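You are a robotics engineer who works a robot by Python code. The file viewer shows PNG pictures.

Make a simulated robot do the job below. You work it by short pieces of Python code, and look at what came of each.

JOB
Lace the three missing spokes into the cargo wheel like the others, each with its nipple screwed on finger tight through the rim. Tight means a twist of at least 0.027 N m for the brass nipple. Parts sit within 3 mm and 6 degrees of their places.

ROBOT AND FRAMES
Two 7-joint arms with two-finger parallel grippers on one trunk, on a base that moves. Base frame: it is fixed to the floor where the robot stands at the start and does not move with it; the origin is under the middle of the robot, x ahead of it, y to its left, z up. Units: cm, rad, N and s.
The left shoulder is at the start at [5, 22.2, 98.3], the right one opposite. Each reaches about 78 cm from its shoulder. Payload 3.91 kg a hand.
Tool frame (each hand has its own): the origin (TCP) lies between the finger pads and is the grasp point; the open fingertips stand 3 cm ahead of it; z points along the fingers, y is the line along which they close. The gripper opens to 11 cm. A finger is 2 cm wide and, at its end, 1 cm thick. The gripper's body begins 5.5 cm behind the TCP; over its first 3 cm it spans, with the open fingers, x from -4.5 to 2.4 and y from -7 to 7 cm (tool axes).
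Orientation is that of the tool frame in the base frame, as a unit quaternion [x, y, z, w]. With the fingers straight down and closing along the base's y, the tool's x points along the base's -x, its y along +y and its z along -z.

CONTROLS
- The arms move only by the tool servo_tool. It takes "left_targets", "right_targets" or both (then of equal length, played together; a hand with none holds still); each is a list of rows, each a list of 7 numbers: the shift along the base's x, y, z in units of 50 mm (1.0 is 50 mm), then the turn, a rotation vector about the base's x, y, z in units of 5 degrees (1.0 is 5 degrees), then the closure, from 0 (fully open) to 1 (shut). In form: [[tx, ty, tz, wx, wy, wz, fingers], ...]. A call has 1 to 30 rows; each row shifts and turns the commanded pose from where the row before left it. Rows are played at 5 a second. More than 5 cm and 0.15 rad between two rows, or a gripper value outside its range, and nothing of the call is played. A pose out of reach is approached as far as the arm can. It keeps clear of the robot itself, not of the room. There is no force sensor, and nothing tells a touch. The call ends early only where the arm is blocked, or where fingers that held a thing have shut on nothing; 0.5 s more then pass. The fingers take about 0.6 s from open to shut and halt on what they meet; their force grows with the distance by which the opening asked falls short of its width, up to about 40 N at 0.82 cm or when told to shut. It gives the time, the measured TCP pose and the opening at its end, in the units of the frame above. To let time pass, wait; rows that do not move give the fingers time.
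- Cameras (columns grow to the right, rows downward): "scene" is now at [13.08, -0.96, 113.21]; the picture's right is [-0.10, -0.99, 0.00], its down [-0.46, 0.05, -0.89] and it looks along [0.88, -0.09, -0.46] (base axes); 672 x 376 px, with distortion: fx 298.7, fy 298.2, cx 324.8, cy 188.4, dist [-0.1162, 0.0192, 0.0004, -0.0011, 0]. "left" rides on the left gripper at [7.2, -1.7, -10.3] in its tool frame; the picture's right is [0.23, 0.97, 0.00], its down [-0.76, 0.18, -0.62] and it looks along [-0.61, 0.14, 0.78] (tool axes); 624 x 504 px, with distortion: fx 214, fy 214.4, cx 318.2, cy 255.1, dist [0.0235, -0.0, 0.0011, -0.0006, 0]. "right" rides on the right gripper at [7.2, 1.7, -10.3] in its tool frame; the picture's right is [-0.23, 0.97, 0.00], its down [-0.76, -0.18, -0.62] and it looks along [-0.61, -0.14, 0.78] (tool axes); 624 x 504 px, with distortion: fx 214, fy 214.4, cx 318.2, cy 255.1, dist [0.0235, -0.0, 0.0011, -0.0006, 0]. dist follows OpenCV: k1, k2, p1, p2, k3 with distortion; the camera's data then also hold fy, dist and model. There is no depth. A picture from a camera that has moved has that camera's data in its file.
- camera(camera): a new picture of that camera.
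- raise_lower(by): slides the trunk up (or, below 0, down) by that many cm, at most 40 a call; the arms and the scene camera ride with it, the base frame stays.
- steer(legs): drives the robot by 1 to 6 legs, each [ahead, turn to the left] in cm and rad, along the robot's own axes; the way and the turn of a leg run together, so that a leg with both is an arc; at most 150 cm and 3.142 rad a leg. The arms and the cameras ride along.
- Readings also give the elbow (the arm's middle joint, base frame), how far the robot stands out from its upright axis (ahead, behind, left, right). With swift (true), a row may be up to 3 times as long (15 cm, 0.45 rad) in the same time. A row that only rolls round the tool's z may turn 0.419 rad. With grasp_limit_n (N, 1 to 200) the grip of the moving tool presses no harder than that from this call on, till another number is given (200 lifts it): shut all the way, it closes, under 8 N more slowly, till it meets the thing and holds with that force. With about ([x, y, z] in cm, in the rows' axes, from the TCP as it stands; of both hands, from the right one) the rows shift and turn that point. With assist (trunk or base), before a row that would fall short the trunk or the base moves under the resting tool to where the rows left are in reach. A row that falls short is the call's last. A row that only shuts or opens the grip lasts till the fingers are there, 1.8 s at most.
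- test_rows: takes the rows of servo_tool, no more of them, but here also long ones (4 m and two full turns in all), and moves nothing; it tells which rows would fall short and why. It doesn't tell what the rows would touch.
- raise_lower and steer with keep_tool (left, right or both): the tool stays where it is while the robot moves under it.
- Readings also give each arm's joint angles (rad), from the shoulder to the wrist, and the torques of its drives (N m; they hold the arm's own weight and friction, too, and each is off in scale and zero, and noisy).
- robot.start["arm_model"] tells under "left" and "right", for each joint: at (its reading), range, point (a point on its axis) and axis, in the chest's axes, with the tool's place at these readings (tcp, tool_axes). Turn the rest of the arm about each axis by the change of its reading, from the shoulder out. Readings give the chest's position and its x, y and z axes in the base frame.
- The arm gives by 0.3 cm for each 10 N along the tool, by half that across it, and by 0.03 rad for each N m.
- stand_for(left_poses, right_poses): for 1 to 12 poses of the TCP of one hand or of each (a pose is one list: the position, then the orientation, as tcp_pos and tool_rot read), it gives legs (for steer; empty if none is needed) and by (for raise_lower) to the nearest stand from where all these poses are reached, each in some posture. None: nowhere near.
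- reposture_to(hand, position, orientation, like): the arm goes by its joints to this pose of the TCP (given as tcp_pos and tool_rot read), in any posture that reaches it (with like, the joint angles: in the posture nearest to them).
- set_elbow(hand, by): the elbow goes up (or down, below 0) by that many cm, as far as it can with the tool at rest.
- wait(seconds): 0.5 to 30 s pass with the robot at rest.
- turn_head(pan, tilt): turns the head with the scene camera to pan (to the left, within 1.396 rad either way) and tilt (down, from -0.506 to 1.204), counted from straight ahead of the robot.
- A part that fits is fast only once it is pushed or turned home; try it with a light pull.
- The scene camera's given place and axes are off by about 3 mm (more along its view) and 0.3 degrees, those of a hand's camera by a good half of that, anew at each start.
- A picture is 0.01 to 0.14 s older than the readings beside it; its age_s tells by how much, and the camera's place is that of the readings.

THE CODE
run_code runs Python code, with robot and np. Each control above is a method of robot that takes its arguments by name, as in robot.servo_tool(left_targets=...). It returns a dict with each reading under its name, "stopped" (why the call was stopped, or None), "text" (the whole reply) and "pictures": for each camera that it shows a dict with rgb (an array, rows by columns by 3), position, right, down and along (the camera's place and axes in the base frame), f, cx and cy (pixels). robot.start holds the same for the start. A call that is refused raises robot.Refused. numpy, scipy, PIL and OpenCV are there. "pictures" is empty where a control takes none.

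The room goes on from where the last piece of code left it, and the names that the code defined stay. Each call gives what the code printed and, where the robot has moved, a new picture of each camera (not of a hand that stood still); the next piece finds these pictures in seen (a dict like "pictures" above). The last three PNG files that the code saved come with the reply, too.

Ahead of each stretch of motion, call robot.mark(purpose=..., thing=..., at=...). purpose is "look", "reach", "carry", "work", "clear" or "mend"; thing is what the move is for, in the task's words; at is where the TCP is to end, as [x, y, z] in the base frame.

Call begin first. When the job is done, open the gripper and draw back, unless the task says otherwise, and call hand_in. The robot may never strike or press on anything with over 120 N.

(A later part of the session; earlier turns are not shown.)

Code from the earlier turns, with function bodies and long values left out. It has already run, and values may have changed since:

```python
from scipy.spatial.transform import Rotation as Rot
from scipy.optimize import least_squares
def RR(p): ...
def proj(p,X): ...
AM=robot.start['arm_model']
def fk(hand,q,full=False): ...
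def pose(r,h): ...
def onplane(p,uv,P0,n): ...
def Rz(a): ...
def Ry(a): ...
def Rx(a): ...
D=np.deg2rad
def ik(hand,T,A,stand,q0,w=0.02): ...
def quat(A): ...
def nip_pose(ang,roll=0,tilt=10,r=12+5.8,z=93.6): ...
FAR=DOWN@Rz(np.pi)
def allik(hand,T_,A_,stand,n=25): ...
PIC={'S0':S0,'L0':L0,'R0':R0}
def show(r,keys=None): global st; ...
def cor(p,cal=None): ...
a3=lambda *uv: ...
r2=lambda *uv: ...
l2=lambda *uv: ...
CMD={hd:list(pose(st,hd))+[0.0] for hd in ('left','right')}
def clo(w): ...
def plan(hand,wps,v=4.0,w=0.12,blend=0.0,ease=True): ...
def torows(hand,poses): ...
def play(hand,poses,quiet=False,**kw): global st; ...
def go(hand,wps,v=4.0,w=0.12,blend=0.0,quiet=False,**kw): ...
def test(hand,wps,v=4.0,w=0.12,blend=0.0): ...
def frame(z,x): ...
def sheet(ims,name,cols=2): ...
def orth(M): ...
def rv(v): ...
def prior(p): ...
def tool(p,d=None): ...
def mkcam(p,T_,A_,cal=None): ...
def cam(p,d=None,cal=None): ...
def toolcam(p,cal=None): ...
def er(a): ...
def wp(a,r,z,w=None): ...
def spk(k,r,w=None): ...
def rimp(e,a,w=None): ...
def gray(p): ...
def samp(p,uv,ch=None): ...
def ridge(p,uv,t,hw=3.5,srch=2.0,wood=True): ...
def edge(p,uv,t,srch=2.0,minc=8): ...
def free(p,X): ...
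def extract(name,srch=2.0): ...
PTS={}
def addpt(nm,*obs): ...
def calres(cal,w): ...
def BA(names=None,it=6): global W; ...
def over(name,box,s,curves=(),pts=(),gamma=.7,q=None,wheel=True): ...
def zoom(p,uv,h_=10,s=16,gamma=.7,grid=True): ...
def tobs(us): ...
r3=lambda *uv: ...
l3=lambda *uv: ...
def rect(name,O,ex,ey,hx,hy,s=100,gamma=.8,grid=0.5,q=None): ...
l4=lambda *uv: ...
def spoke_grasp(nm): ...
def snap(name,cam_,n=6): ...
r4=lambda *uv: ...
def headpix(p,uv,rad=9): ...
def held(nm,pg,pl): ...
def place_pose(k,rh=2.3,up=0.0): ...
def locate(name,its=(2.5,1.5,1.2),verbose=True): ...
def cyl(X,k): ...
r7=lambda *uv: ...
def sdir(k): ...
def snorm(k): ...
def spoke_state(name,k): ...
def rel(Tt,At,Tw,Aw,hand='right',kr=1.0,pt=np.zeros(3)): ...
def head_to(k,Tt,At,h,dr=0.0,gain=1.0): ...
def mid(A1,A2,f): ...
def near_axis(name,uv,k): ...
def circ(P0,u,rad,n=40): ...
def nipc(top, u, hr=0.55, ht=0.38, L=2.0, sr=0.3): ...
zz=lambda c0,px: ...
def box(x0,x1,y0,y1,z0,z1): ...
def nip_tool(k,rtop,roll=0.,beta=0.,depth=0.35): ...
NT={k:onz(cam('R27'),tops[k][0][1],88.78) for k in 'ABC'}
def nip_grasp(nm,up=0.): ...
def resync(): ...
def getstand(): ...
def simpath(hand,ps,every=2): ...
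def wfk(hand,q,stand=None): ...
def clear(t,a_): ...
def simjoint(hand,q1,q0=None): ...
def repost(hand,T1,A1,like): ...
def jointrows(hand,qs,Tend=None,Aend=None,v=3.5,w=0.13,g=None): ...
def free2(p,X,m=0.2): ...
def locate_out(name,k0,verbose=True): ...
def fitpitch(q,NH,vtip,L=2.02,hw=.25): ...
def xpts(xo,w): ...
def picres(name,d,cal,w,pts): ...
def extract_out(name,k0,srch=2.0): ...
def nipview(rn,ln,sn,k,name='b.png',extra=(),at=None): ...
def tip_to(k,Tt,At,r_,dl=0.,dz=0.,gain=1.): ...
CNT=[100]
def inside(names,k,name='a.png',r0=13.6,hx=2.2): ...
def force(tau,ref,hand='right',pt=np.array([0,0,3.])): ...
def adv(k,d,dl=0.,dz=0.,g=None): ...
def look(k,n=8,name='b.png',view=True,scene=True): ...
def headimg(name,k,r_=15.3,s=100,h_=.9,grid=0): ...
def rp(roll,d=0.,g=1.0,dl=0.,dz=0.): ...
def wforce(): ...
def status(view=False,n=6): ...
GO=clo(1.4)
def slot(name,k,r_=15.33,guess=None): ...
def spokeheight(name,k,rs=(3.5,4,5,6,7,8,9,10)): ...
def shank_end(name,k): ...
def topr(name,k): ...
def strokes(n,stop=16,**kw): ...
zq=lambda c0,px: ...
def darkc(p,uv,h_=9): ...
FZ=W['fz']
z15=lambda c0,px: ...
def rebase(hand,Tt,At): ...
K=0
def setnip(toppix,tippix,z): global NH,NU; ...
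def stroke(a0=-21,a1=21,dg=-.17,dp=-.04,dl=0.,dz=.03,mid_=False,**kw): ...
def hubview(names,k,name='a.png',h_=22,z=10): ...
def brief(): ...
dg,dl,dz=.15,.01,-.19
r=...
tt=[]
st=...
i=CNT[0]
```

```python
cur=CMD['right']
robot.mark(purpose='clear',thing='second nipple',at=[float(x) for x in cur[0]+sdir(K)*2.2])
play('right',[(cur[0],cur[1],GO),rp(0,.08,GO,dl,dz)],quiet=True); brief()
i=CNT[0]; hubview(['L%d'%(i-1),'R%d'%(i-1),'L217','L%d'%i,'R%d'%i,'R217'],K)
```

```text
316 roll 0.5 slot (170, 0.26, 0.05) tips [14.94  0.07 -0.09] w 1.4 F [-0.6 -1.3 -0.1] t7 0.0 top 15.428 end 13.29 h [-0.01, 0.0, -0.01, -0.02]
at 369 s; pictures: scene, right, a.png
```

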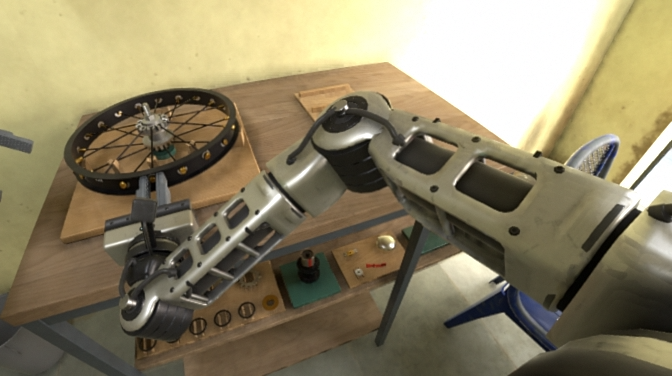

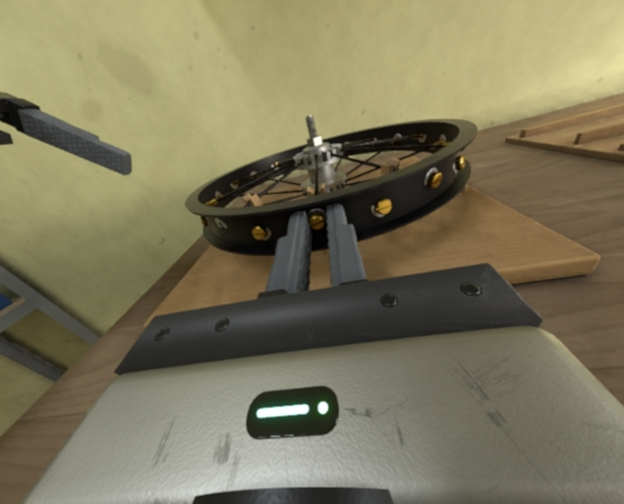

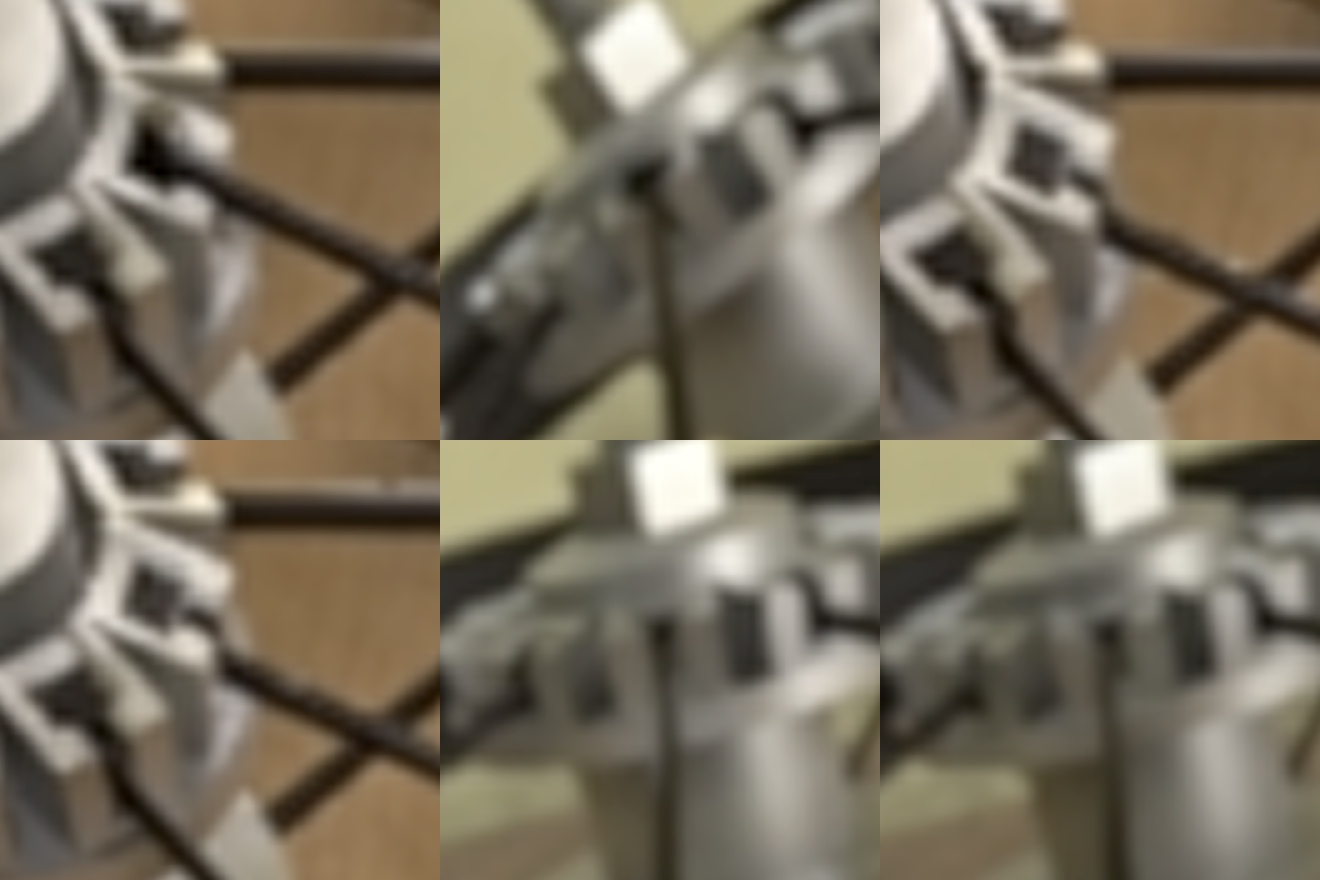

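```python
DEP=0.46
TC,AC=nip_grasp('C'); TH,AH=nip_tool(18,15.4,0,5.,.45)
pz=lambda T_,A_:[float(x) for x in np.r_[T_,Rot.from_matrix(A_).as_quat()]]
print(TC,TH,TH-19*AH[:,2])
print(robot.stand_for(right_poses=[pz(TC,AC),pz(TC+[0,0,3],AC),pz(TH,AH@Rz(D(21))),pz(TH,AH@Rz(D(-21))),pz(TH-3*AH[:,2],AH)])['text'])
qn=np.array(st['right_joint angles'])
for hd in (.3,.5,.7,.9,1.1):
  for dist in (3,8,13):
    s_=(.3+dist*np.cos(hd),-.38+dist*np.sin(hd),hd,110.38)
    q,e,el=ik('right',TH,AH,s_,qn); sh=wfk('right',q,s_)[2][1]
    print('hd',hd,'d',dist,np.round(s_[:2],1),'sh',sh.round(1),'hole q',q.round(2),round(e,2),'el',el.round(1),'| wrist dist C',np.linalg.norm(TC+[0,0,3]-19*AC[:,2]-sh).round(1))
P_=wfk('right',qn)[2]; print(np.linalg.norm(P_[3]-P_[1]),np.linalg.norm(P_[5]-P_[3]),P_)
```

```text
[ 67.3   -39.777  91.453] [54.924 17.236 92.948] [40.018 28.965 91.825]
legs: [[0.0, -0.785], [10.61, 0.0], [0.0, 1.833]]
by: -10.0
hd 0.3 d 3 [3.2 0.5] sh [ 14.5 -19.2 110.4] hole q [ 0.97 -0.38 -1.27  0.74 -0.77 -1.99 -1.51] 1.28 el [32.3 -0.3 95.8] | wrist dist C 58.4
hd 0.3 d 8 [7.9 2. ] sh [ 19.3 -17.8 110.4] hole q [ 0.71 -0.38 -1.03  1.   -1.25 -1.99 -1.71] 0.93 el [33.1 -0.2 90.6] | wrist dist C 54.5
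hd 0.3 d 13 [12.7  3.5] sh [ 24.1 -16.3 110.4] hole q [ 0.52 -0.38 -1.    1.2  -1.49 -1.99 -1.84] 0.86 el [33.9  0.  87.4] | wrist dist C 50.9
hd 0.5 d 3 [2.9 1.1] sh [ 18.  -16.  110.4] hole q [ 1.67 -0.33 -2.55  1.04  1.17 -1.99 -0.74] 1.28 el [ 37.3   6.7 111.4] | wrist dist C 56.4
hd 0.5 d 8 [7.3 3.5] sh [ 22.4 -13.6 110.4] hole q [ 1.82 -0.34 -2.55  1.35  1.38 -1.99 -0.52] 2.2 el [ 40.9   9.1 115.6] | wrist dist C 53.7
hd 0.5 d 13 [11.7  5.9] sh [ 26.7 -11.3 110.4] hole q [ 1.91 -0.38 -2.55  1.56  1.54 -1.99 -0.34] 2.24 el [ 43.9  12.  117.8] | wrist dist C 51.2
hd 0.7 d 3 [2.6 1.6] sh [ 20.7 -12.2 110.4] hole q [ 1.79 -0.05 -2.55  1.37  1.28 -1.99 -0.54] 2.79 el [ 41.4   8.7 115.2] | wrist dist C 55.8
hd 0.7 d 8 [6.4 4.8] sh [ 24.6  -9.  110.4] hole q [ 1.89 -0.05 -2.55  1.63  1.44 -1.99 -0.34] 3.5 el [ 44.7  11.6 118.1] | wrist dist C 54.3
hd 0.7 d 13 [10.2  8. ] sh [ 28.4  -5.8 110.4] hole q [ 1.95 -0.1  -2.55  1.82  1.6  -1.99 -0.15] 3.45 el [ 47.2  15.4 119.8] | wrist dist C 53.3
hd 0.9 d 3 [2.2 2. ] sh [ 22.7  -7.9 110.4] hole q [ 1.86  0.26 -2.55  1.61  1.31 -1.99 -0.41] 4.67 el [ 45.3  10.3 117. ] | wrist dist C 56.5
hd 0.9 d 8 [5.3 5.9] sh [ 25.8  -4.  110.4] hole q [ 1.93  0.28 -2.55  1.83  1.44 -1.99 -0.22] 5.67 el [ 48.5  13.3 119. ] | wrist dist C 56.4
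hd 0.9 d 13 [8.4 9.8] sh [ 28.9  -0.1 110.4] hole q [ 1.97  0.25 -2.55  2.04  1.59 -1.99 -0.01] 6.02 el [ 50.8  17.5 120.3] | wrist dist C 56.7
hd 1.1 d 3 [1.7 2.3] sh [ 23.7  -3.3 110.4] hole q [ 1.88  0.59 -2.55  1.75  1.27 -1.99 -0.34] 7.25 el [ 48.9  11.5 116.5] | wrist dist C 58.4
hd 1.1 d 8 [3.9 6.7] sh [ 26.    1.1 110.4] hole q [ 1.91  0.64 -2.55  1.93  1.37 -1.99 -0.17] 8.89 el [ 51.8  14.6 117. ] | wrist dist C 59.6
hd 1.1 d 13 [ 6.2 11.2] sh [ 28.3   5.6 110.4] hole q [ 1.93  0.6  -2.55  2.14  1.57 -1.99  0.11] 10.05 el [ 53.3  20.  117.8] | wrist dist C 61.3
29.831162357072465 28.86884440305382 [[  5.345 -16.091 110.38 ]
 [  5.343 -22.531 110.38 ]
 [ 14.137 -21.671 109.057]
 [ 34.332 -17.922 105.06 ]
 [ 35.024  -9.711 100.495]
 [ 32.309   7.422  91.385]
 [ 37.791   7.251  91.805]]
at 369 s; pictures: scene
```

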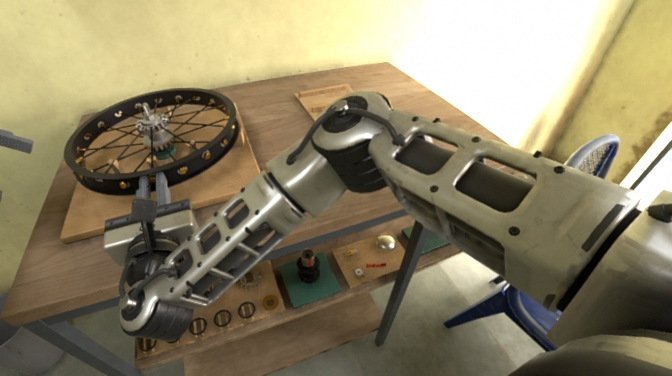

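```python
rg=np.array(AM['right']['range'])
def best_post(hand,T_,A_,s_,q0,elz=None):
    bx,by,hd,cz=s_; Tl=Rz(-hd)@(np.array(T_)-[bx,by,cz]); Al=Rz(-hd)@A_; rg=np.array(AM[hand]['range'])
    def f(q):
        t,a_,pts=fk(hand,q,True); m=np.minimum(q-rg[:,0],rg[:,1]-q)
        return np.r_[10*(t-Tl),200*Rot.from_matrix(a_@Al.T).as_rotvec(),np.clip(.45-m,0,None)**2*5,0.01*(q-q0),.02*max(0,100-(pts[3][2]+cz))]
    s=least_squares(f,np.clip(q0,rg[:,0]+.03,rg[:,1]-.03),bounds=(rg[:,0],rg[:,1]),max_nfev=60); q=s.x
    return q,np.linalg.norm(s.fun[:6])/10,np.minimum(q-rg[:,0],rg[:,1]-q).min(),wfk(hand,q,s_)[2]
import time; t0=time.time(); res=[]
Wp=TH-19*AH[:,2]; WC=TC+[0,0,3]-19*AC[:,2]
for cz in (100,110.38,120):
 for x in (0,4,8,12):
  for y in (-8,-4,0,4,8,12):
   for hd in (0,.2,.4,.6,.8,1.0):
    sh=np.array([x,y,cz])+Rz(hd)@[5,-22.22,0]; dC=np.linalg.norm(WC-sh); d=np.linalg.norm(Wp-sh)
    if dC>57.5 or d>58: continue
    u=(Wp-sh)/d; al=np.arccos((d*d+28.87**2-29.83**2)/(2*d*28.87)); ang=np.arccos(u@AH[:,2])-al
    res.append((round(ang,2),x,y,hd,cz,round(dC,1),round(d,1)))
res.sort(); print(len(res))
for r_ in res[:40]: print(r_)
```

```text
180
(np.float64(0.91), 12, 12, 0.8, 100, np.float64(56.6), np.float64(31.2))
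(np.float64(0.91), 12, 12, 1.0, 110.38, np.float64(56.9), np.float64(31.6))
(np.float64(0.93), 8, 8, 1.0, 110.38, np.float64(56.6), np.float64(35.8))
(np.float64(0.95), 8, 8, 0.8, 100, np.float64(56.7), np.float64(36.1))
(np.float64(0.96), 12, 8, 1.0, 100, np.float64(55.4), np.float64(30.6))
(np.float64(0.96), 12, 12, 0.6, 100, np.float64(56.1), np.float64(35.4))
(np.float64(0.98), 8, 4, 1.0, 100, np.float64(55.4), np.float64(35.4))
(np.float64(0.98), 12, 12, 0.8, 110.38, np.float64(55.1), np.float64(35.4))
(np.float64(0.99), 4, 4, 1.0, 110.38, np.float64(56.8), np.float64(40.4))
(np.float64(0.99), 12, 12, 0.4, 100, np.float64(56.7), np.float64(39.3))
(np.float64(1.0), 12, 12, 1.0, 120, np.float64(57.2), np.float64(38.1))
(np.float64(1.01), 4, 4, 0.8, 100, np.float64(57.4), np.float64(41.2))
(np.float64(1.02), 8, 8, 0.6, 100, np.float64(56.6), np.float64(40.4))
(np.float64(1.02), 8, 8, 0.8, 110.38, np.float64(55.2), np.float64(39.8))
(np.float64(1.02), 12, 8, 1.0, 110.38, np.float64(53.9), np.float64(34.9))
(np.float64(1.03), 12, 8, 0.8, 100, np.float64(53.9), np.float64(34.9))
(np.float64(1.03), 12, 12, 0.6, 110.38, np.float64(54.5), np.float64(39.1))
(np.float64(1.04), 4, 0, 1.0, 100, np.float64(55.9), np.float64(40.4))
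(np.float64(1.04), 8, 8, 1.0, 120, np.float64(56.9), np.float64(41.6))
(np.float64(1.05), 8, 4, 1.0, 110.38, np.float64(53.8), np.float64(39.1))
(np.float64(1.07), 8, 4, 0.8, 100, np.float64(54.3), np.float64(39.8))
(np.float64(1.07), 12, 4, 1.0, 100, np.float64(52.6), np.float64(34.4))
(np.float64(1.07), 12, 12, 0.4, 110.38, np.float64(55.2), np.float64(42.7))
(np.float64(1.08), 12, 8, 0.6, 100, np.float64(53.5), np.float64(39.1))
(np.float64(1.08), 12, 12, 0.8, 120, np.float64(55.4), np.float64(41.2))
(np.float64(1.09), 4, 4, 0.8, 110.38, np.float64(55.9), np.float64(44.5))
(np.float64(1.09), 8, 8, 0.6, 110.38, np.float64(55.1), np.float64(43.7))
(np.float64(1.09), 12, 8, 0.8, 110.38, np.float64(52.3), np.float64(38.7))
(np.float64(1.1), 8, 0, 1.0, 100, np.float64(52.8), np.float64(39.1))
(np.float64(1.1), 12, 12, 0.2, 110.38, np.float64(57.1), np.float64(46.0))
(np.float64(1.11), 4, 0, 1.0, 110.38, np.float64(54.3), np.float64(43.7))
(np.float64(1.11), 4, 4, 1.0, 120, np.float64(57.1), np.float64(45.6))
(np.float64(1.11), 12, 8, 1.0, 120, np.float64(54.2), np.float64(40.8))
(np.float64(1.12), 0, -4, 1.0, 100, np.float64(56.9), np.float64(45.6))
(np.float64(1.12), 12, 8, 0.4, 100, np.float64(54.5), np.float64(42.9))
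(np.float64(1.13), 8, 8, 0.8, 120, np.float64(55.5), np.float64(45.1))
(np.float64(1.13), 12, 4, 1.0, 110.38, np.float64(50.9), np.float64(38.2))
(np.float64(1.14), 4, 0, 0.8, 100, np.float64(55.2), np.float64(44.9))
(np.float64(1.14), 8, 4, 0.6, 100, np.float64(54.4), np.float64(44.1))
(np.float64(1.14), 8, 4, 0.8, 110.38, np.float64(52.7), np.float64(43.1))
at 369 s; pictures: none, as the robot has not moved
```

```python
t0=time.time()
seeds=[qn,np.array([.6,-.2,-1.,1.2,-1.5,-1.8,-1.8]),np.array([.6,0,-.5,1.6,1.5,1.7,1.4]),np.array([1.9,0,-2.5,1.3,-1.5,1.8,2.5])]
for s_ in [(7.8,-7.9,1.047,100.4),(8,0,.3,100),(12,0,.3,100),(12,4,.2,110.38),(12,8,.2,110.38),(12,12,.2,110.38),(12,12,.4,110.38),(12,12,.2,100),(12,8,.4,120),(8,8,.6,110.38),(3,20,0,110.38),(3,14,0,110.38),(3,14,0,104),(0,20,.2,110.38),(6,25,0,110.38),(6,20,-.2,110.38)]:
    out=[best_post('right',TH,AH,s_,q0) for q0 in seeds]; out=[o for o in out if o[1]<.05]; out.sort(key=lambda o:-o[2])
    print(s_,[(o[0].round(2).tolist(),round(o[2],2),o[3][3].round(0).tolist()) for o in out[:2]])
print(time.time()-t0)
```

```text
(7.8, -7.9, 1.047, 100.4) [([0.62, -0.23, -0.17, 1.49, -1.92, -1.84, -2.18], np.float64(0.17), [33.0, 5.0, 78.0]), ([0.62, -0.23, -0.17, 1.49, 1.22, 1.84, 0.96], np.float64(0.17), [33.0, 5.0, 78.0])]
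(8, 0, 0.3, 100) []
(12, 0, 0.3, 100) []
(12, 4, 0.2, 110.38) []
(12, 8, 0.2, 110.38) [([0.44, -0.38, -0.98, 1.28, 1.6, 1.9, 1.28], np.float64(0.02), [31.0, 2.0, 86.0]), ([0.44, -0.38, -0.98, 1.28, -1.55, -1.9, -1.86], np.float64(0.02), [31.0, 2.0, 86.0])]
(12, 12, 0.2, 110.38) [([0.35, -0.28, -0.94, 1.48, 1.54, 1.83, 1.21], np.float64(0.12), [30.0, 3.0, 84.0]), ([0.35, -0.28, -0.94, 1.48, -1.6, -1.83, -1.93], np.float64(0.12), [30.0, 3.0, 84.0])]
(12, 12, 0.4, 110.38) [([0.22, -0.22, -0.75, 1.65, 1.41, 1.8, 1.15], np.float64(0.18), [29.0, 4.0, 83.0]), ([0.23, -0.22, -0.75, 1.65, -1.73, -1.8, -1.99], np.float64(0.18), [29.0, 4.0, 83.0])]
(12, 12, 0.2, 100) [([0.52, -0.33, -0.94, 1.64, 1.56, 1.88, 0.89], np.float64(0.07), [34.0, 5.0, 77.0]), ([0.52, -0.33, -0.94, 1.64, -1.58, -1.88, -2.25], np.float64(0.07), [34.0, 5.0, 77.0])]
(12, 8, 0.4, 120) [([0.27, -0.29, -0.75, 1.19, 1.48, 1.86, 1.53], np.float64(0.11), [30.0, 2.0, 93.0]), ([0.27, -0.29, -0.75, 1.19, -1.66, -1.86, -1.61], np.float64(0.11), [30.0, 2.0, 93.0])]
(8, 8, 0.6, 110.38) [([0.29, -0.19, -0.54, 1.6, 1.4, 1.79, 1.17], np.float64(0.21), [29.0, 4.0, 83.0]), ([0.29, -0.19, -0.54, 1.6, -1.74, -1.79, -1.97], np.float64(0.21), [29.0, 4.0, 83.0])]
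(3, 20, 0, 110.38) [([0.63, -0.16, -1.04, 1.34, 1.94, 1.74, 1.34], np.float64(0.25), [26.0, 4.0, 87.0]), ([0.63, -0.16, -1.04, 1.34, -1.2, -1.74, -1.8], np.float64(0.24), [26.0, 4.0, 87.0])]
(3, 14, 0, 110.38) [([0.77, -0.32, -1.18, 1.07, 2.08, 1.84, 1.47], np.float64(0.09), [28.0, 3.0, 91.0]), ([0.77, -0.32, -1.18, 1.07, -1.06, -1.84, -1.67], np.float64(0.09), [28.0, 3.0, 91.0])]
(3, 14, 0, 104) [([0.83, -0.32, -1.11, 1.2, 2.06, 1.86, 1.28], np.float64(0.08), [29.0, 3.0, 86.0]), ([0.83, -0.32, -1.11, 1.2, -1.08, -1.86, -1.86], np.float64(0.08), [29.0, 3.0, 86.0])]
(0, 20, 0.2, 110.38) [([0.54, -0.04, -0.79, 1.44, 1.84, 1.67, 1.28], np.float64(0.33), [25.0, 5.0, 86.0]), ([0.54, -0.04, -0.79, 1.44, -1.3, -1.67, -1.86], np.float64(0.33), [25.0, 5.0, 86.0])]
(6, 25, 0, 110.38) [([0.46, -0.03, -0.95, 1.62, 1.84, 1.67, 1.23], np.float64(0.33), [25.0, 5.0, 84.0]), ([0.46, -0.03, -0.95, 1.62, -1.3, -1.67, -1.91], np.float64(0.33), [25.0, 5.0, 84.0])]
(6, 20, -0.2, 110.38) [([0.71, -0.28, -1.29, 1.26, 2.09, 1.79, 1.41], np.float64(0.12), [27.0, 3.0, 89.0]), ([0.71, -0.28, -1.29, 1.25, -1.05, -1.79, -1.73], np.float64(0.12), [27.0, 3.0, 89.0])]
3.7600507736206055
at 369 s; pictures: none, as the robot has not moved
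```

```python
print(AM['left']['range'])
ql=np.array(st['left_joint angles']); STAND=getstand()
print(CMD['left'][0],CMD['left'][1],wfk('left',ql)[2], cam('L316')['position'])
def arc(s_,L,th):
    x,y,h,c=s_; dx,dy=(L*np.sin(th)/th,L*(1-np.cos(th))/th) if abs(th)>1e-6 else (L,0)
    return (x+dx*np.cos(h)-dy*np.sin(h),y+dx*np.sin(h)+dy*np.cos(h),h+th,c)
print('FAR',FAR)
for L,th in [(12,-1.0),(10,-1.1),(6,-1.3),(13,-.9)]:
    s_=arc(STAND,L,th); t,a_,p_=wfk('left',ql,s_); print('stand',np.round(s_,2),'left hand rides to',t.round(1),'x axis',a_[:,0].round(2),'sh',p_[1].round(1))
    for yaw in (-135,-90,-45,0,45,135):
        lean=rv(D(5)*np.array([-np.sin(D(-50)),np.cos(D(-50)),0])*-1)
        A_=Rz(D(yaw))@Ry(D(5))@FAR; T_=NT['C']-A_[:,2]*(FZ-DEP)
        q,e,el=ik('left',T_,A_,s_,ql); print('   yaw',yaw,q.round(2),round(e,2),el.round(0),'z',A_[:,2].round(2))
for s_ in (STAND,(7.7,0,.107,110.38),(3,-2,-.3,110.38)):
    print(s_)
    for m,q,el in allik('left',TH,AH,s_,16)[:8]: print('  ',round(m,2),q.round(2),el.round(0))
```

```text
[[-1.15192, 2.96706], [-0.40143, 2.56563], [-2.56563, 2.56563], [0.03491, 2.51327], [-2.86234, 2.86234], [-2.00713, 2.00713], [-3.00197, 3.00197]]
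[ 56.43  26.3  101.08] [[-0.034 -0.998 -0.049]
 [-0.621  0.06  -0.782]
 [ 0.783  0.004 -0.621]] [[  5.325  15.428 110.38 ]
 [  5.327  21.868 110.38 ]
 [ 11.948  27.587 112.155]
 [ 28.735  39.612 115.581]
 [ 38.004  41.306 115.272]
 [ 57.445  41.001 112.947]
 [ 57.165  36.705 109.526]] [ 58.305  29.626 113.14 ]
FAR [[ 1.  0.  0.]
 [ 0. -1.  0.]
 [ 0.  0. -1.]]
stand [ 10.42  -5.87  -1.   110.38] left hand rides to [ 63.1 -38.8 101.1] x axis [-0.54 -0.3   0.78] sh [ 31.8   1.9 110.4]
   yaw -135 [ 1.92  0.36 -2.55  0.87 -0.81  1.27 -1.14] 0.0 [ 54. -16. 119.] z [ 0.06  0.06 -1.  ]
   yaw -90 [ 1.87  0.33 -2.55  0.74 -0.74  1.35 -0.43] 0.0 [ 54. -17. 117.] z [-0.    0.09 -1.  ]
   yaw -45 [ 1.85  0.34 -2.55  0.69 -0.67  1.38  0.3 ] 0.0 [ 54. -17. 117.] z [-0.06  0.06 -1.  ]
   yaw 0 [ 1.88  0.38 -2.55  0.77 -0.64  1.31  1.07] 0.0 [ 55. -15. 117.] z [-0.09  0.   -1.  ]
   yaw 45 [ 2.11  0.64 -2.55  1.72 -1.85  0.7  -2.98] 13.42 [ 58.  -8. 122.] z [-0.06 -0.06 -1.  ]
   yaw 135 [ 1.93  0.52 -2.34  1.05 -1.03  1.18 -2.6 ] 0.0 [ 57. -12. 118.] z [ 0.06 -0.06 -1.  ]
stand [  8.42  -5.32  -1.1  110.38] left hand rides to [ 57.5 -43.3 101.1] x axis [-0.57 -0.25  0.78] sh [ 30.5   0.3 110.4]
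   yaw -135 [ 1.95  0.52 -2.55  0.91 -0.88  1.27 -1.14] 0.0 [ 54. -16. 119.] z [ 0.06  0.06 -1.  ]
   yaw -90 [ 1.9   0.49 -2.55  0.79 -0.79  1.35 -0.44] 0.0 [ 54. -17. 117.] z [-0.    0.09 -1.  ]
   yaw -45 [ 1.88  0.49 -2.55  0.73 -0.72  1.38  0.29] 0.0 [ 54. -17. 117.] z [-0.06  0.06 -1.  ]
   yaw 0 [ 1.91  0.54 -2.55  0.8  -0.7   1.32  1.06] 0.0 [ 55. -16. 117.] z [-0.09  0.   -1.  ]
   yaw 45 [ 2.12  0.8  -2.55  1.73 -1.9   0.78 -2.98] 13.95 [ 58.  -8. 120.] z [-0.06 -0.06 -1.  ]
   yaw 135 [ 1.96  0.67 -2.38  1.07 -1.06  1.19 -2.62] 0.0 [ 56. -12. 118.] z [ 0.06 -0.06 -1.  ]
stand [  4.77  -3.73  -1.3  110.38] left hand rides to [ 45.3 -50.7 101.1] x axis [-0.61 -0.13  0.78] sh [ 27.5  -2.6 110.4]
   yaw -135 [ 2.    0.82 -2.55  0.92 -1.01  1.31 -1.18] 0.0 [ 53. -16. 118.] z [ 0.06  0.06 -1.  ]
   yaw -90 [ 1.94  0.78 -2.55  0.79 -0.91  1.38 -0.48] 0.0 [ 53. -18. 117.] z [-0.    0.09 -1.  ]
   yaw -45 [ 1.92  0.78 -2.55  0.73 -0.83  1.4   0.24] 0.0 [ 53. -18. 116.] z [-0.06  0.06 -1.  ]
   yaw 0 [ 1.95  0.83 -2.55  0.79 -0.81  1.35  1.02] 0.0 [ 53. -16. 117.] z [-0.09  0.   -1.  ]
   yaw 45 [ 2.15  1.1  -2.55  1.72 -2.    0.94 -2.98] 15.5 [ 56.  -8. 117.] z [-0.06 -0.06 -1.  ]
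   yaw 135 [ 2.04  0.96 -2.44  1.07 -1.14  1.22 -2.68] 0.0 [ 55. -13. 117.] z [ 0.06 -0.06 -1.  ]
stand [ 11.63  -5.82  -0.9  110.38] left hand rides to [ 67.3 -33.3 101.1] x axis [-0.51 -0.36  0.78] sh [ 32.1   4.1 110.4]
   yaw -135 [ 1.86  0.17 -2.54  0.71 -0.74  1.31 -1.19] 0.0 [ 53. -16. 117.] z [ 0.06  0.06 -1.  ]
   yaw -90 [ 1.79  0.13 -2.55  0.54 -0.67  1.42 -0.49] 0.0 [ 53. -17. 115.] z [-0.    0.09 -1.  ]
   yaw -45 [ 1.76  0.14 -2.55  0.47 -0.6   1.46  0.24] 0.0 [ 53. -17. 114.] z [-0.06  0.06 -1.  ]
   yaw 0 [ 1.81  0.19 -2.55  0.59 -0.57  1.37  1.03] 0.0 [ 54. -16. 116.] z [-0.09  0.   -1.  ]
   yaw 45 [ 2.09  0.47 -2.55  1.68 -1.82  0.62 -2.98] 13.4 [ 57.  -7. 122.] z [-0.06 -0.06 -1.  ]
   yaw 135 [ 1.88  0.34 -2.32  0.93 -0.97  1.2  -2.64] 0.0 [ 56. -12. 118.] z [ 0.06 -0.06 -1.  ]
(0.32, -0.35, np.float64(-0.00029999999100000044), 110.38)
   0.73 [ 0.36  0.8  -0.56  1.78 -0.85  0.13 -1.42] [15. 42. 91.]
   0.73 [ 0.38  0.82 -0.6   1.78 -0.68  0.11 -1.57] [15. 43. 91.]
   0.73 [ 0.29  0.7  -0.42  1.78  1.87 -0.23  2.05] [14. 40. 89.]
   0.02 [ 1.78 -0.36  2.55  1.78  2.81  1.85 -2.51] [ 33.  13. 115.]
   0.02 [ 0.4  -0.38  0.63  1.78 -2.13  1.35 -1.28] [18. 12. 85.]
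   0.02 [ 1.78 -0.36  2.55  1.78 -0.33 -1.85  0.63] [ 33.  13. 115.]
   0.02 [ 1.78  0.82 -2.55  1.78 -1.3  -0.91 -0.19] [ 26.  43. 113.]
   0.02 [ 1.76 -0.38  2.52  1.78  2.84  1.86 -2.49] [ 33.  12. 114.]
(7.7, 0, 0.107, 110.38)
   0.54 [ 0.33  0.85 -0.68  1.97 -0.7   0.03 -1.58] [16. 45. 91.]
   0.54 [ 0.33  0.86 -0.69  1.97 -0.61  0.03 -1.66] [16. 45. 91.]
   0.54 [ 0.22  0.74 -0.51  1.98  1.65 -0.16  2.27] [15. 43. 89.]
   0.54 [ 0.05  0.22 -0.05  1.98  1.37 -0.72  2.18] [13. 29. 81.]
   0.4 [ 0.35  0.87 -0.72  1.97  0.33  0.02 -2.6 ] [16. 45. 92.]
   0.36 [ 1.19  1.04 -1.78  1.98  1.7   0.53  2.65] [ 23.  49. 104.]
   0.26 [ 0.35  0.88 -0.73  1.97 -2.6  -0.02  0.34] [16. 45. 92.]
   0.02 [ 0.16 -0.38  0.4   1.98  1.09 -1.31  1.94] [18. 13. 83.]
(3, -2, -0.3, 110.38)
   0.45 [ 1.39  1.58 -2.11  2.06 -1.59 -0.71 -0.29] [ 24.  46. 109.]
   0.45 [-0.6   1.64 -0.16  2.06 -1.55 -0.79 -0.29] [ 26.  45. 111.]
   0.45 [-0.47  0.8   0.27  2.06 -0.74  0.19 -1.56] [14. 41. 91.]
   0.45 [-0.42  0.68  0.32  2.06  2.02 -0.3   1.9 ] [13. 38. 89.]
   0.2 [-0.55  1.01  0.2   2.06  0.62  0.18 -2.8 ] [16. 44. 96.]
   0.15 [-0.42  1.6  -0.32  2.06  1.57  0.75  2.85] [ 25.  46. 110.]
   0.15 [ 1.11  1.58 -1.83  2.06  1.55  0.72  2.85] [ 24.  46. 109.]
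   0.15 [-0.63  1.66 -0.14  2.06  1.6   0.81  2.85] [ 26.  45. 111.]
at 369 s; pictures: none, as the robot has not moved
```

```python
def toworld(s_,t,a_): return Rz(s_[2])@t+[s_[0],s_[1],0],Rz(s_[2])@a_
def tolocal(s_,t,a_): return Rz(-s_[2])@(t-np.array([s_[0],s_[1],0])),Rz(-s_[2])@a_
S2=arc(STAND,12,-1.0)
AN=Rz(D(-45))@Ry(D(5))@FAR
TL1,AL1=toworld(STAND,*tolocal(S2,*nip_grasp('C',13.5)))
print(TL1,AL1)
print(ik('left',TL1,AL1,STAND,ql))
TL1b=TL1+Rz(STAND[2])@[-3,0,0]; print(ik('left',TL1b,AL1,STAND,ql))
u=np.array([np.cos(D(45))*np.cos(D(36)),np.sin(D(45))*np.cos(D(36)),-np.sin(D(36))]); AO=frame(u,[0,0,1]); TO=np.array([51.,1.,101.5])
print(AO, TO+AO@[7.2,1.7,-10.3], cyl(TO+AO@[7.2,1.7,-10.3],18))
cur=CMD['right']; T1=cur[0]+sdir(K)*2.2
wpsR=[(T1,cur[1]),(T1+[-1.5,-.5,4],mid(cur[1],AO,.3)),(TO,AO)]
pR=[(cur[0]+sdir(K)*.9,cur[1],GO),(cur[0]+sdir(K)*2.0,cur[1],GO)]
sv=CMD['right']; CMD['right']=list(pR[-1]); pR+=plan('right',wpsR[1:],blend=1.5); CMD['right']=sv
for t,a_,g in pR: print(t.round(1),clear(t,a_),cyl(t+3*a_[:,2],0).round(1))
simpath('right',pR,3)
pL=plan('left',[(TL1b,AL1,clo(2.4))]); print(len(pL),len(pR)); simpath('left',pL,3)
n=max(len(pL),len(pR)); pL2=pL+[pL[-1]]*(n-len(pL)); pR2=pR+[pR[-1]]*(n-len(pR))
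print(robot.test_rows(left_targets=torows('left',pL2),right_targets=torows('right',pR2))['text'])
```

```text
[ 59.639  29.095 104.953] [[ 0.973  0.213 -0.085]
 [ 0.212 -0.977 -0.019]
 [-0.087 -0.    -0.996]]
(array([ 1.987,  0.255, -2.546,  0.437, -0.623,  1.714,  0.218]), np.float64(4.648369305379143e-05), array([ 32.6  ,  28.289, 120.617]))
(array([ 2.161,  0.386, -2.546,  0.835, -0.667,  1.576,  0.348]), np.float64(6.727706409782466e-05), array([ 29.515,  32.028, 124.576]))
[[ 0.416  0.707  0.572]
 [ 0.416 -0.707  0.572]
 [ 0.809  0.    -0.588]] [ 49.302  -3.102 113.379] [ 9.772 19.459 19.451]
[50.1  6.9 92.6] (np.float64(0.0), np.float64(2.0)) [15.9  0.  -0.2]
[49.   6.9 92.5] (np.float64(0.0), np.float64(1.9)) [17.   0.  -0.2]
[48.8  6.8 93. ] (np.float64(0.0), np.float64(2.6)) [17.2 -0.   0.2]
[48.4  6.7 93.9] (np.float64(0.2), np.float64(3.9)) [17.6 -0.1  1.1]
[48.   6.4 95.3] (np.float64(0.7), np.float64(5.7)) [18.1 -0.   2.3]
[47.9  6.  96.5] (np.float64(1.2), np.float64(7.3)) [18.3  0.2  3.3]
[48.1  5.3 97.5] (np.float64(1.6), np.float64(8.8)) [18.1  0.7  4. ]
[48.7  4.4 98.3] (np.float64(1.9), np.float64(10.1)) [17.7  1.3  4.6]
[49.3  3.6 99.1] (np.float64(2.3), np.float64(11.3)) [17.3  1.9  5.1]
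[49.8  2.7 99.9] (np.float64(2.8), np.float64(12.0)) [16.9  2.6  5.6]
[ 50.4   1.9 100.7] (np.float64(3.3), np.float64(12.7)) [16.5  3.3  6.2]
[ 50.8   1.3 101.2] (np.float64(3.6), np.float64(13.1)) [16.3  3.8  6.6]
[ 51.    1.  101.5] (np.float64(3.8), np.float64(13.2)) [16.2  4.1  6.8]
0 tcp [50.1  6.9 92.6] wrist [31.2  7.6 91.5] elbow [ 34.2 -17.8 104.9] [ 1.42 -0.1  -2.07  1.58 -0.12 -1.81 -1.1 ] 0.0
3 tcp [48.4  6.7 93.9] wrist [29.4  5.8 94.2] elbow [ 34.8 -19.7 106.7] [ 1.48 -0.04 -2.04  1.75 -0.08 -1.77 -1.15] 0.0
6 tcp [48.1  5.3 97.5] wrist [ 30.6  -0.3 102.1] elbow [ 34.8 -26.9 112.5] [ 1.67  0.21 -1.95  2.02  0.13 -1.41 -1.31] 0.0
9 tcp [49.8  2.7 99.9] wrist [ 35.7  -6.5 108.6] elbow [ 32.  -33.6 117.8] [ 1.87  0.44 -1.95  2.03  0.5  -0.86 -1.59] 0.0
12 tcp [ 51.    1.  101.5] wrist [ 40.1  -9.9 112.7] elbow [ 29.4 -34.5 123.2] [ 2.1   0.47 -2.12  1.91  1.01 -0.45 -1.98] 0.0
19 13
0 tcp [ 56.4  26.4 101.2] wrist [ 57.1  41.1 113.2] elbow [ 28.4  40.  115.9] [ 1.85  0.71 -2.13  0.82 -0.27  1.51 -1.65] 0.0
3 tcp [ 56.5  26.8 101.8] wrist [ 55.2  39.9 115.4] elbow [ 26.5  41.2 118.5] [ 1.99  0.76 -2.25  1.   -0.34  1.33 -1.31] 0.0
6 tcp [ 56.5  27.3 102.4] wrist [ 53.9  37.9 118. ] elbow [ 25.4  40.9 121.5] [ 2.14  0.74 -2.39  1.12 -0.42  1.21 -0.92] 0.0
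9 tcp [ 56.5  27.8 103.1] wrist [ 53.7  35.4 120.3] elbow [ 25.4  38.9 124.4] [ 2.25  0.65 -2.54  1.16 -0.46  1.18 -0.55] 0.0
12 tcp [ 56.6  28.3 103.8] wrist [ 54.6  32.9 122.1] elbow [ 26.2  36.9 125.5] [ 2.26  0.57 -2.55  1.11 -0.58  1.26 -0.15] 0.0
15 tcp [ 56.6  28.8 104.5] wrist [ 56.5  30.6 123.4] elbow [ 28.   34.2 125.4] [ 2.22  0.46 -2.55  0.98 -0.65  1.43  0.17] 0.0
18 tcp [ 56.6  29.1 105. ] wrist [ 58.3  29.4 123.9] elbow [ 29.5  32.  124.6] [ 2.16  0.39 -2.55  0.84 -0.67  1.58  0.35] 0.0
every row is in reach
at 369 s; pictures: scene
```

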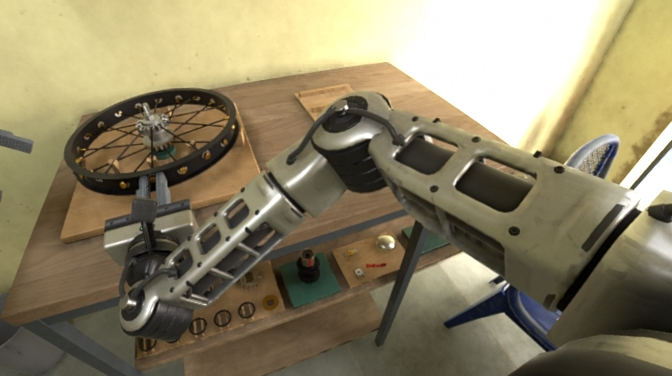

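```python
def play2(pL,pR,**kw):
    global st
    n=max(len(pL),len(pR)); pL=pL+[pL[-1]]*(n-len(pL)); pR=pR+[pR[-1]]*(n-len(pR))
    st=robot.servo_tool(left_targets=torows('left',pL),right_targets=torows('right',pR),**kw)
    CMD['left']=list(pL[-1]); CMD['right']=list(pR[-1])
    if st['stopped']: print('STOPPED',st['text']); resync()
    for hd in ('left','right'):
        t,a_=pose(st,hd); print(hd,t,st[hd+'_joint angles'],st[hd+'_elbow'],st[hd+'_grip_width'],'err',t-CMD[hd][0],np.rad2deg(Rot.from_matrix(a_@CMD[hd][1].T).as_rotvec()))
pR=[(cur[0]+sdir(K)*1.0,cur[1],GO),(cur[0]+sdir(K)*2.4,cur[1],GO)]
sv=CMD['right']; CMD['right']=list(pR[-1]); pR+=plan('right',wpsR[1:],blend=1.5); CMD['right']=sv
robot.mark(purpose='reach',thing='third nipple',at=[float(x) for x in nip_grasp('C')[0]])
play2(pL,pR)
```

```text
left [ 56.8   28.98 105.01] [2.054, 0.482, -2.178, 0.834, -0.979, 1.682, 0.447] [29.89, 34.08, 121.91] 2.29 err [ 0.161 -0.116  0.057] [ 0.093 -0.146  0.002]
right [ 51.09   0.99 101.49] [2.115, 0.463, -2.149, 1.908, 0.963, -0.41, -1.913] [29.33, -34.42, 123.4] 1.4 err [ 0.09 -0.01 -0.01] [ 1.275  0.068 -0.049]
at 374 s; pictures: scene, right, left
```

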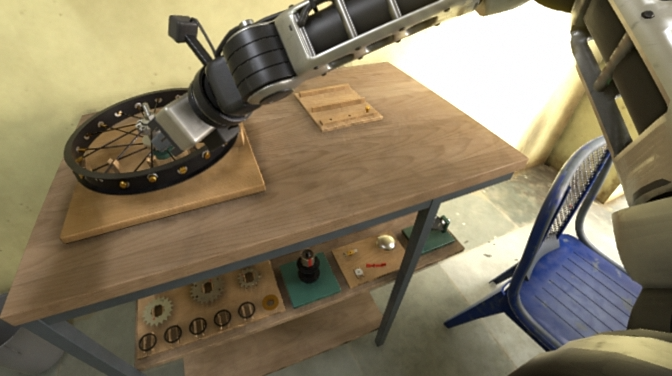

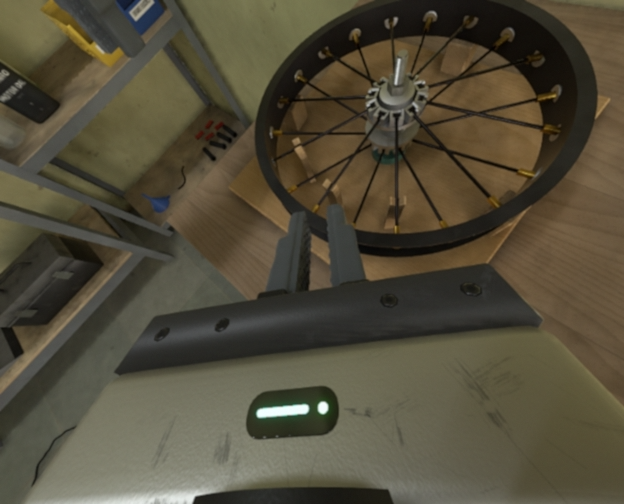

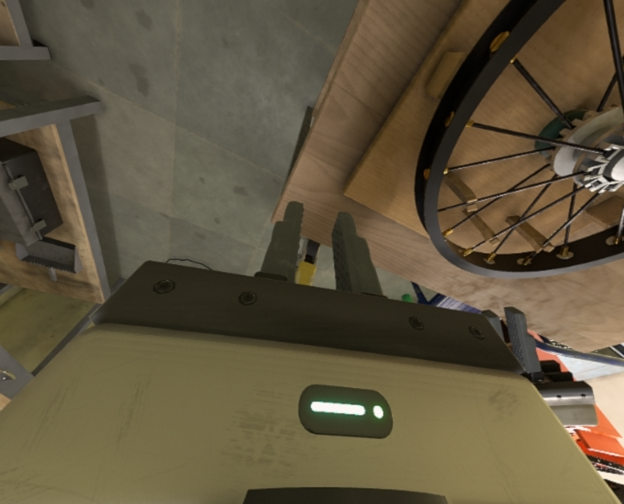

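```python
for c_,n in (('scene','S320'),('right','R320'),('left','L320')): snap(n,c_,8)
q=cam('S320')
for nm,uv,z in (('chair foot',(445,323),0),('table leg',(379,345),0),('chair back top',(600,140),85),('chair seat corner',(512,300),45),('chair seat 2',(545,348),45)):
    print(nm,onplane(q,np.array(uv,float),np.array([0,0,z]),np.array([0,0,1.])).round(0))
locate('R320',(4,2.5,1.5,1.2)); locate('L320',(4,2.5,1.5,1.2))
def fingview(n,bx=(270,185,380,295),s=7):
    wd=PIC[n]['w']/2; fb=box(-1,1,wd,wd+1,0,3)+box(-1,1,-wd-1,-wd,0,3)
    return over(n,bx,s,curves=fb,q=toolcam(n),wheel=False,gamma=.6)
sheet([fingview('L320'),fingview('R320')],'a.png',2)
u=proj(cam('R320'),spk(18,9)); sheet([over('R320',(int(u[0])-70,int(u[1])-40,int(u[0])+70,int(u[1])+40),9,wheel=False,pts=[spk(18,r_) for r_ in (3,6,9,12,14.3)])],'b.png',1)
print(spokeheight('R320',18,(3.5,4,5,6,7,8,9,12,13,14)),spokeheight('R320',0),spokeheight('L320',18,(4,5,6,7,8,9,12,13,14)))
```

```text
chair foot [ 36. -70.   0.]
table leg [ 40. -40.   0.]
chair back top [ 37. -93.  85.]
chair seat corner [ 23. -68.  45.]
chair seat 2 [  9. -66.  45.]
R320 96 79 d [-0.079  0.042 -0.027] [-0.045 -0.028  0.026] rms 0.68
L320 40 54 d [-0.076 -0.102 -0.012] [0.049 0.066 0.103] rms 1.02
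[None, None, 0.03, 0.01, None, 0.07, 0.81, -0.04, -0.0, None] [None, None, -0.04, None, 0.03, None, 0.03, None] [None, None, None, None, -0.12, None, -0.03, -0.0, 0.04]
at 374 s; pictures: a.png, b.png
```

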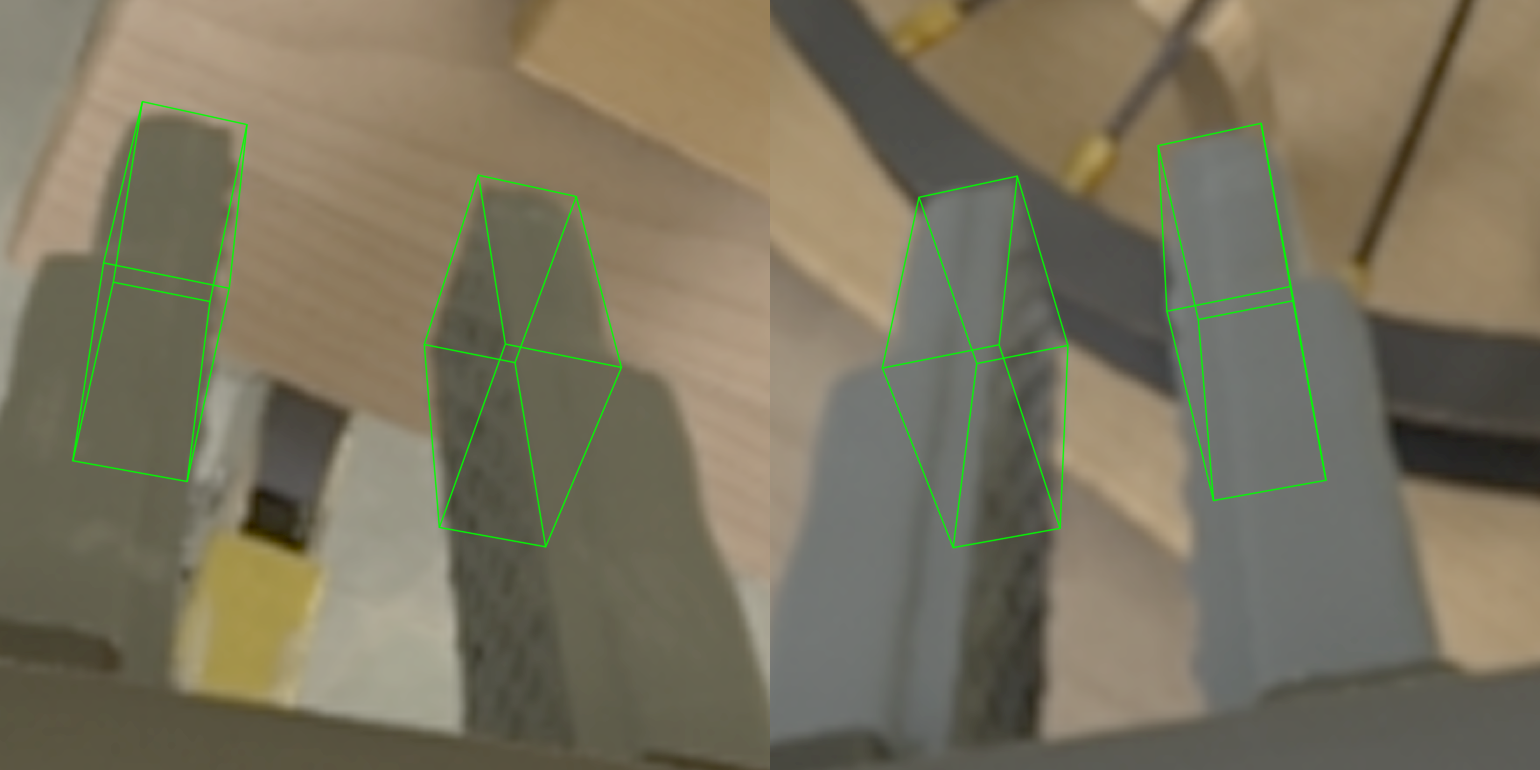

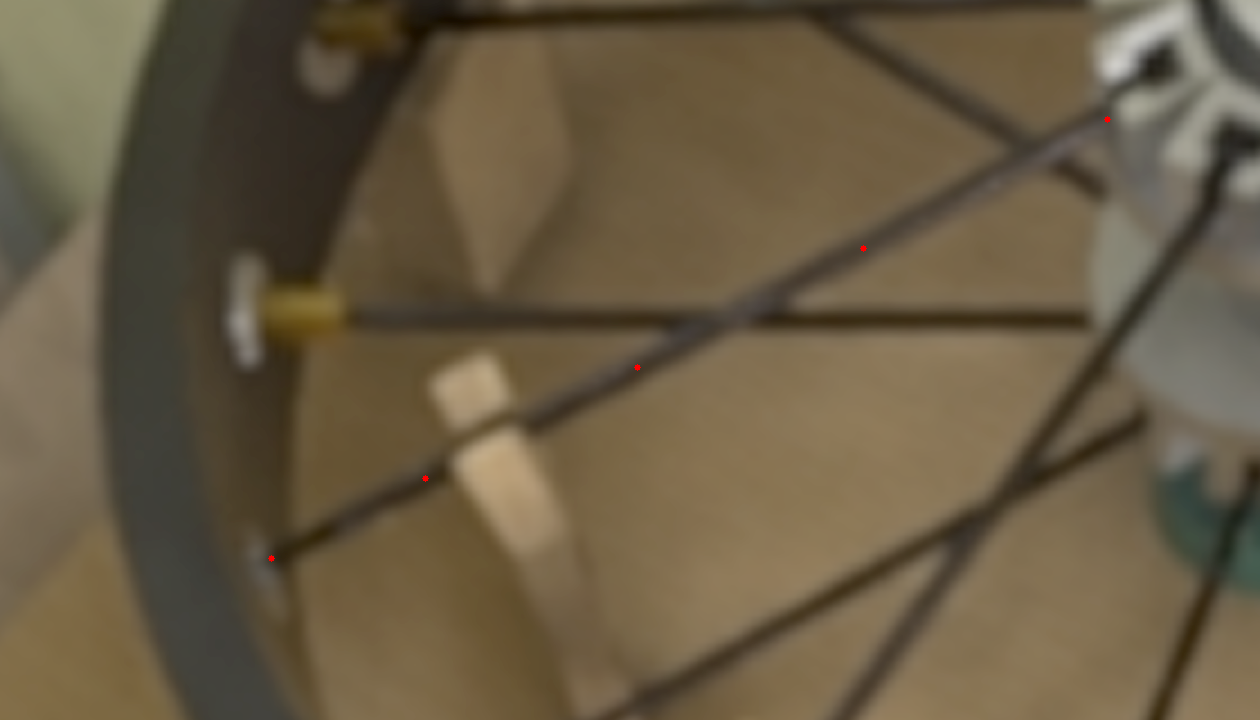

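```python
STAND0=getstand()
st=robot.steer(legs=[[12.0,-1.0]]); print(st['stopped'],st['robot x, y, heading'])
st=robot.turn_head(pan=0.38,tilt=0.65)
resync(); STAND=getstand(); print(STAND,CMD['left'][0])
for c_,n in (('scene','S321'),('right','R321'),('left','L321')): snap(n,c_,8)
ims=[]
for n,h_ in (('L321',70),('S321',35),('R321',35)):
    u=proj(cam(n),(PTS['NC']+PTS['holeA'])/2); print(n,u,proj(cam(n),PTS['NC']),proj(cam(n),PTS['holeA']))
    if 0<u[0]<624 and 0<u[1]<504 and u[0]>h_ and u[1]>h_: ims.append(over(n,(int(u[0])-h_,int(u[1])-h_,int(u[0])+h_,int(u[1])+h_),int(350/h_),wheel=False,pts=[PTS['NC'],PTS['holeA']]))
sheet(ims,'a.png',2)
```

```text
None [10.4, -5.77, -1.005]
(10.43, -5.89, np.float64(-1.0040134196435109), 110.31) [ 65.46 -37.61 104.9 ]
L321 [292.531 149.015] [329.207 126.476] [261.822 167.721]
S321 [270.395 176.834] [290.452 167.085] [249.345 187.118]
R321 [201.801 150.398] [225.286 135.328] [179.571 164.541]
at 378 s; pictures: scene, right, left, a.png
```

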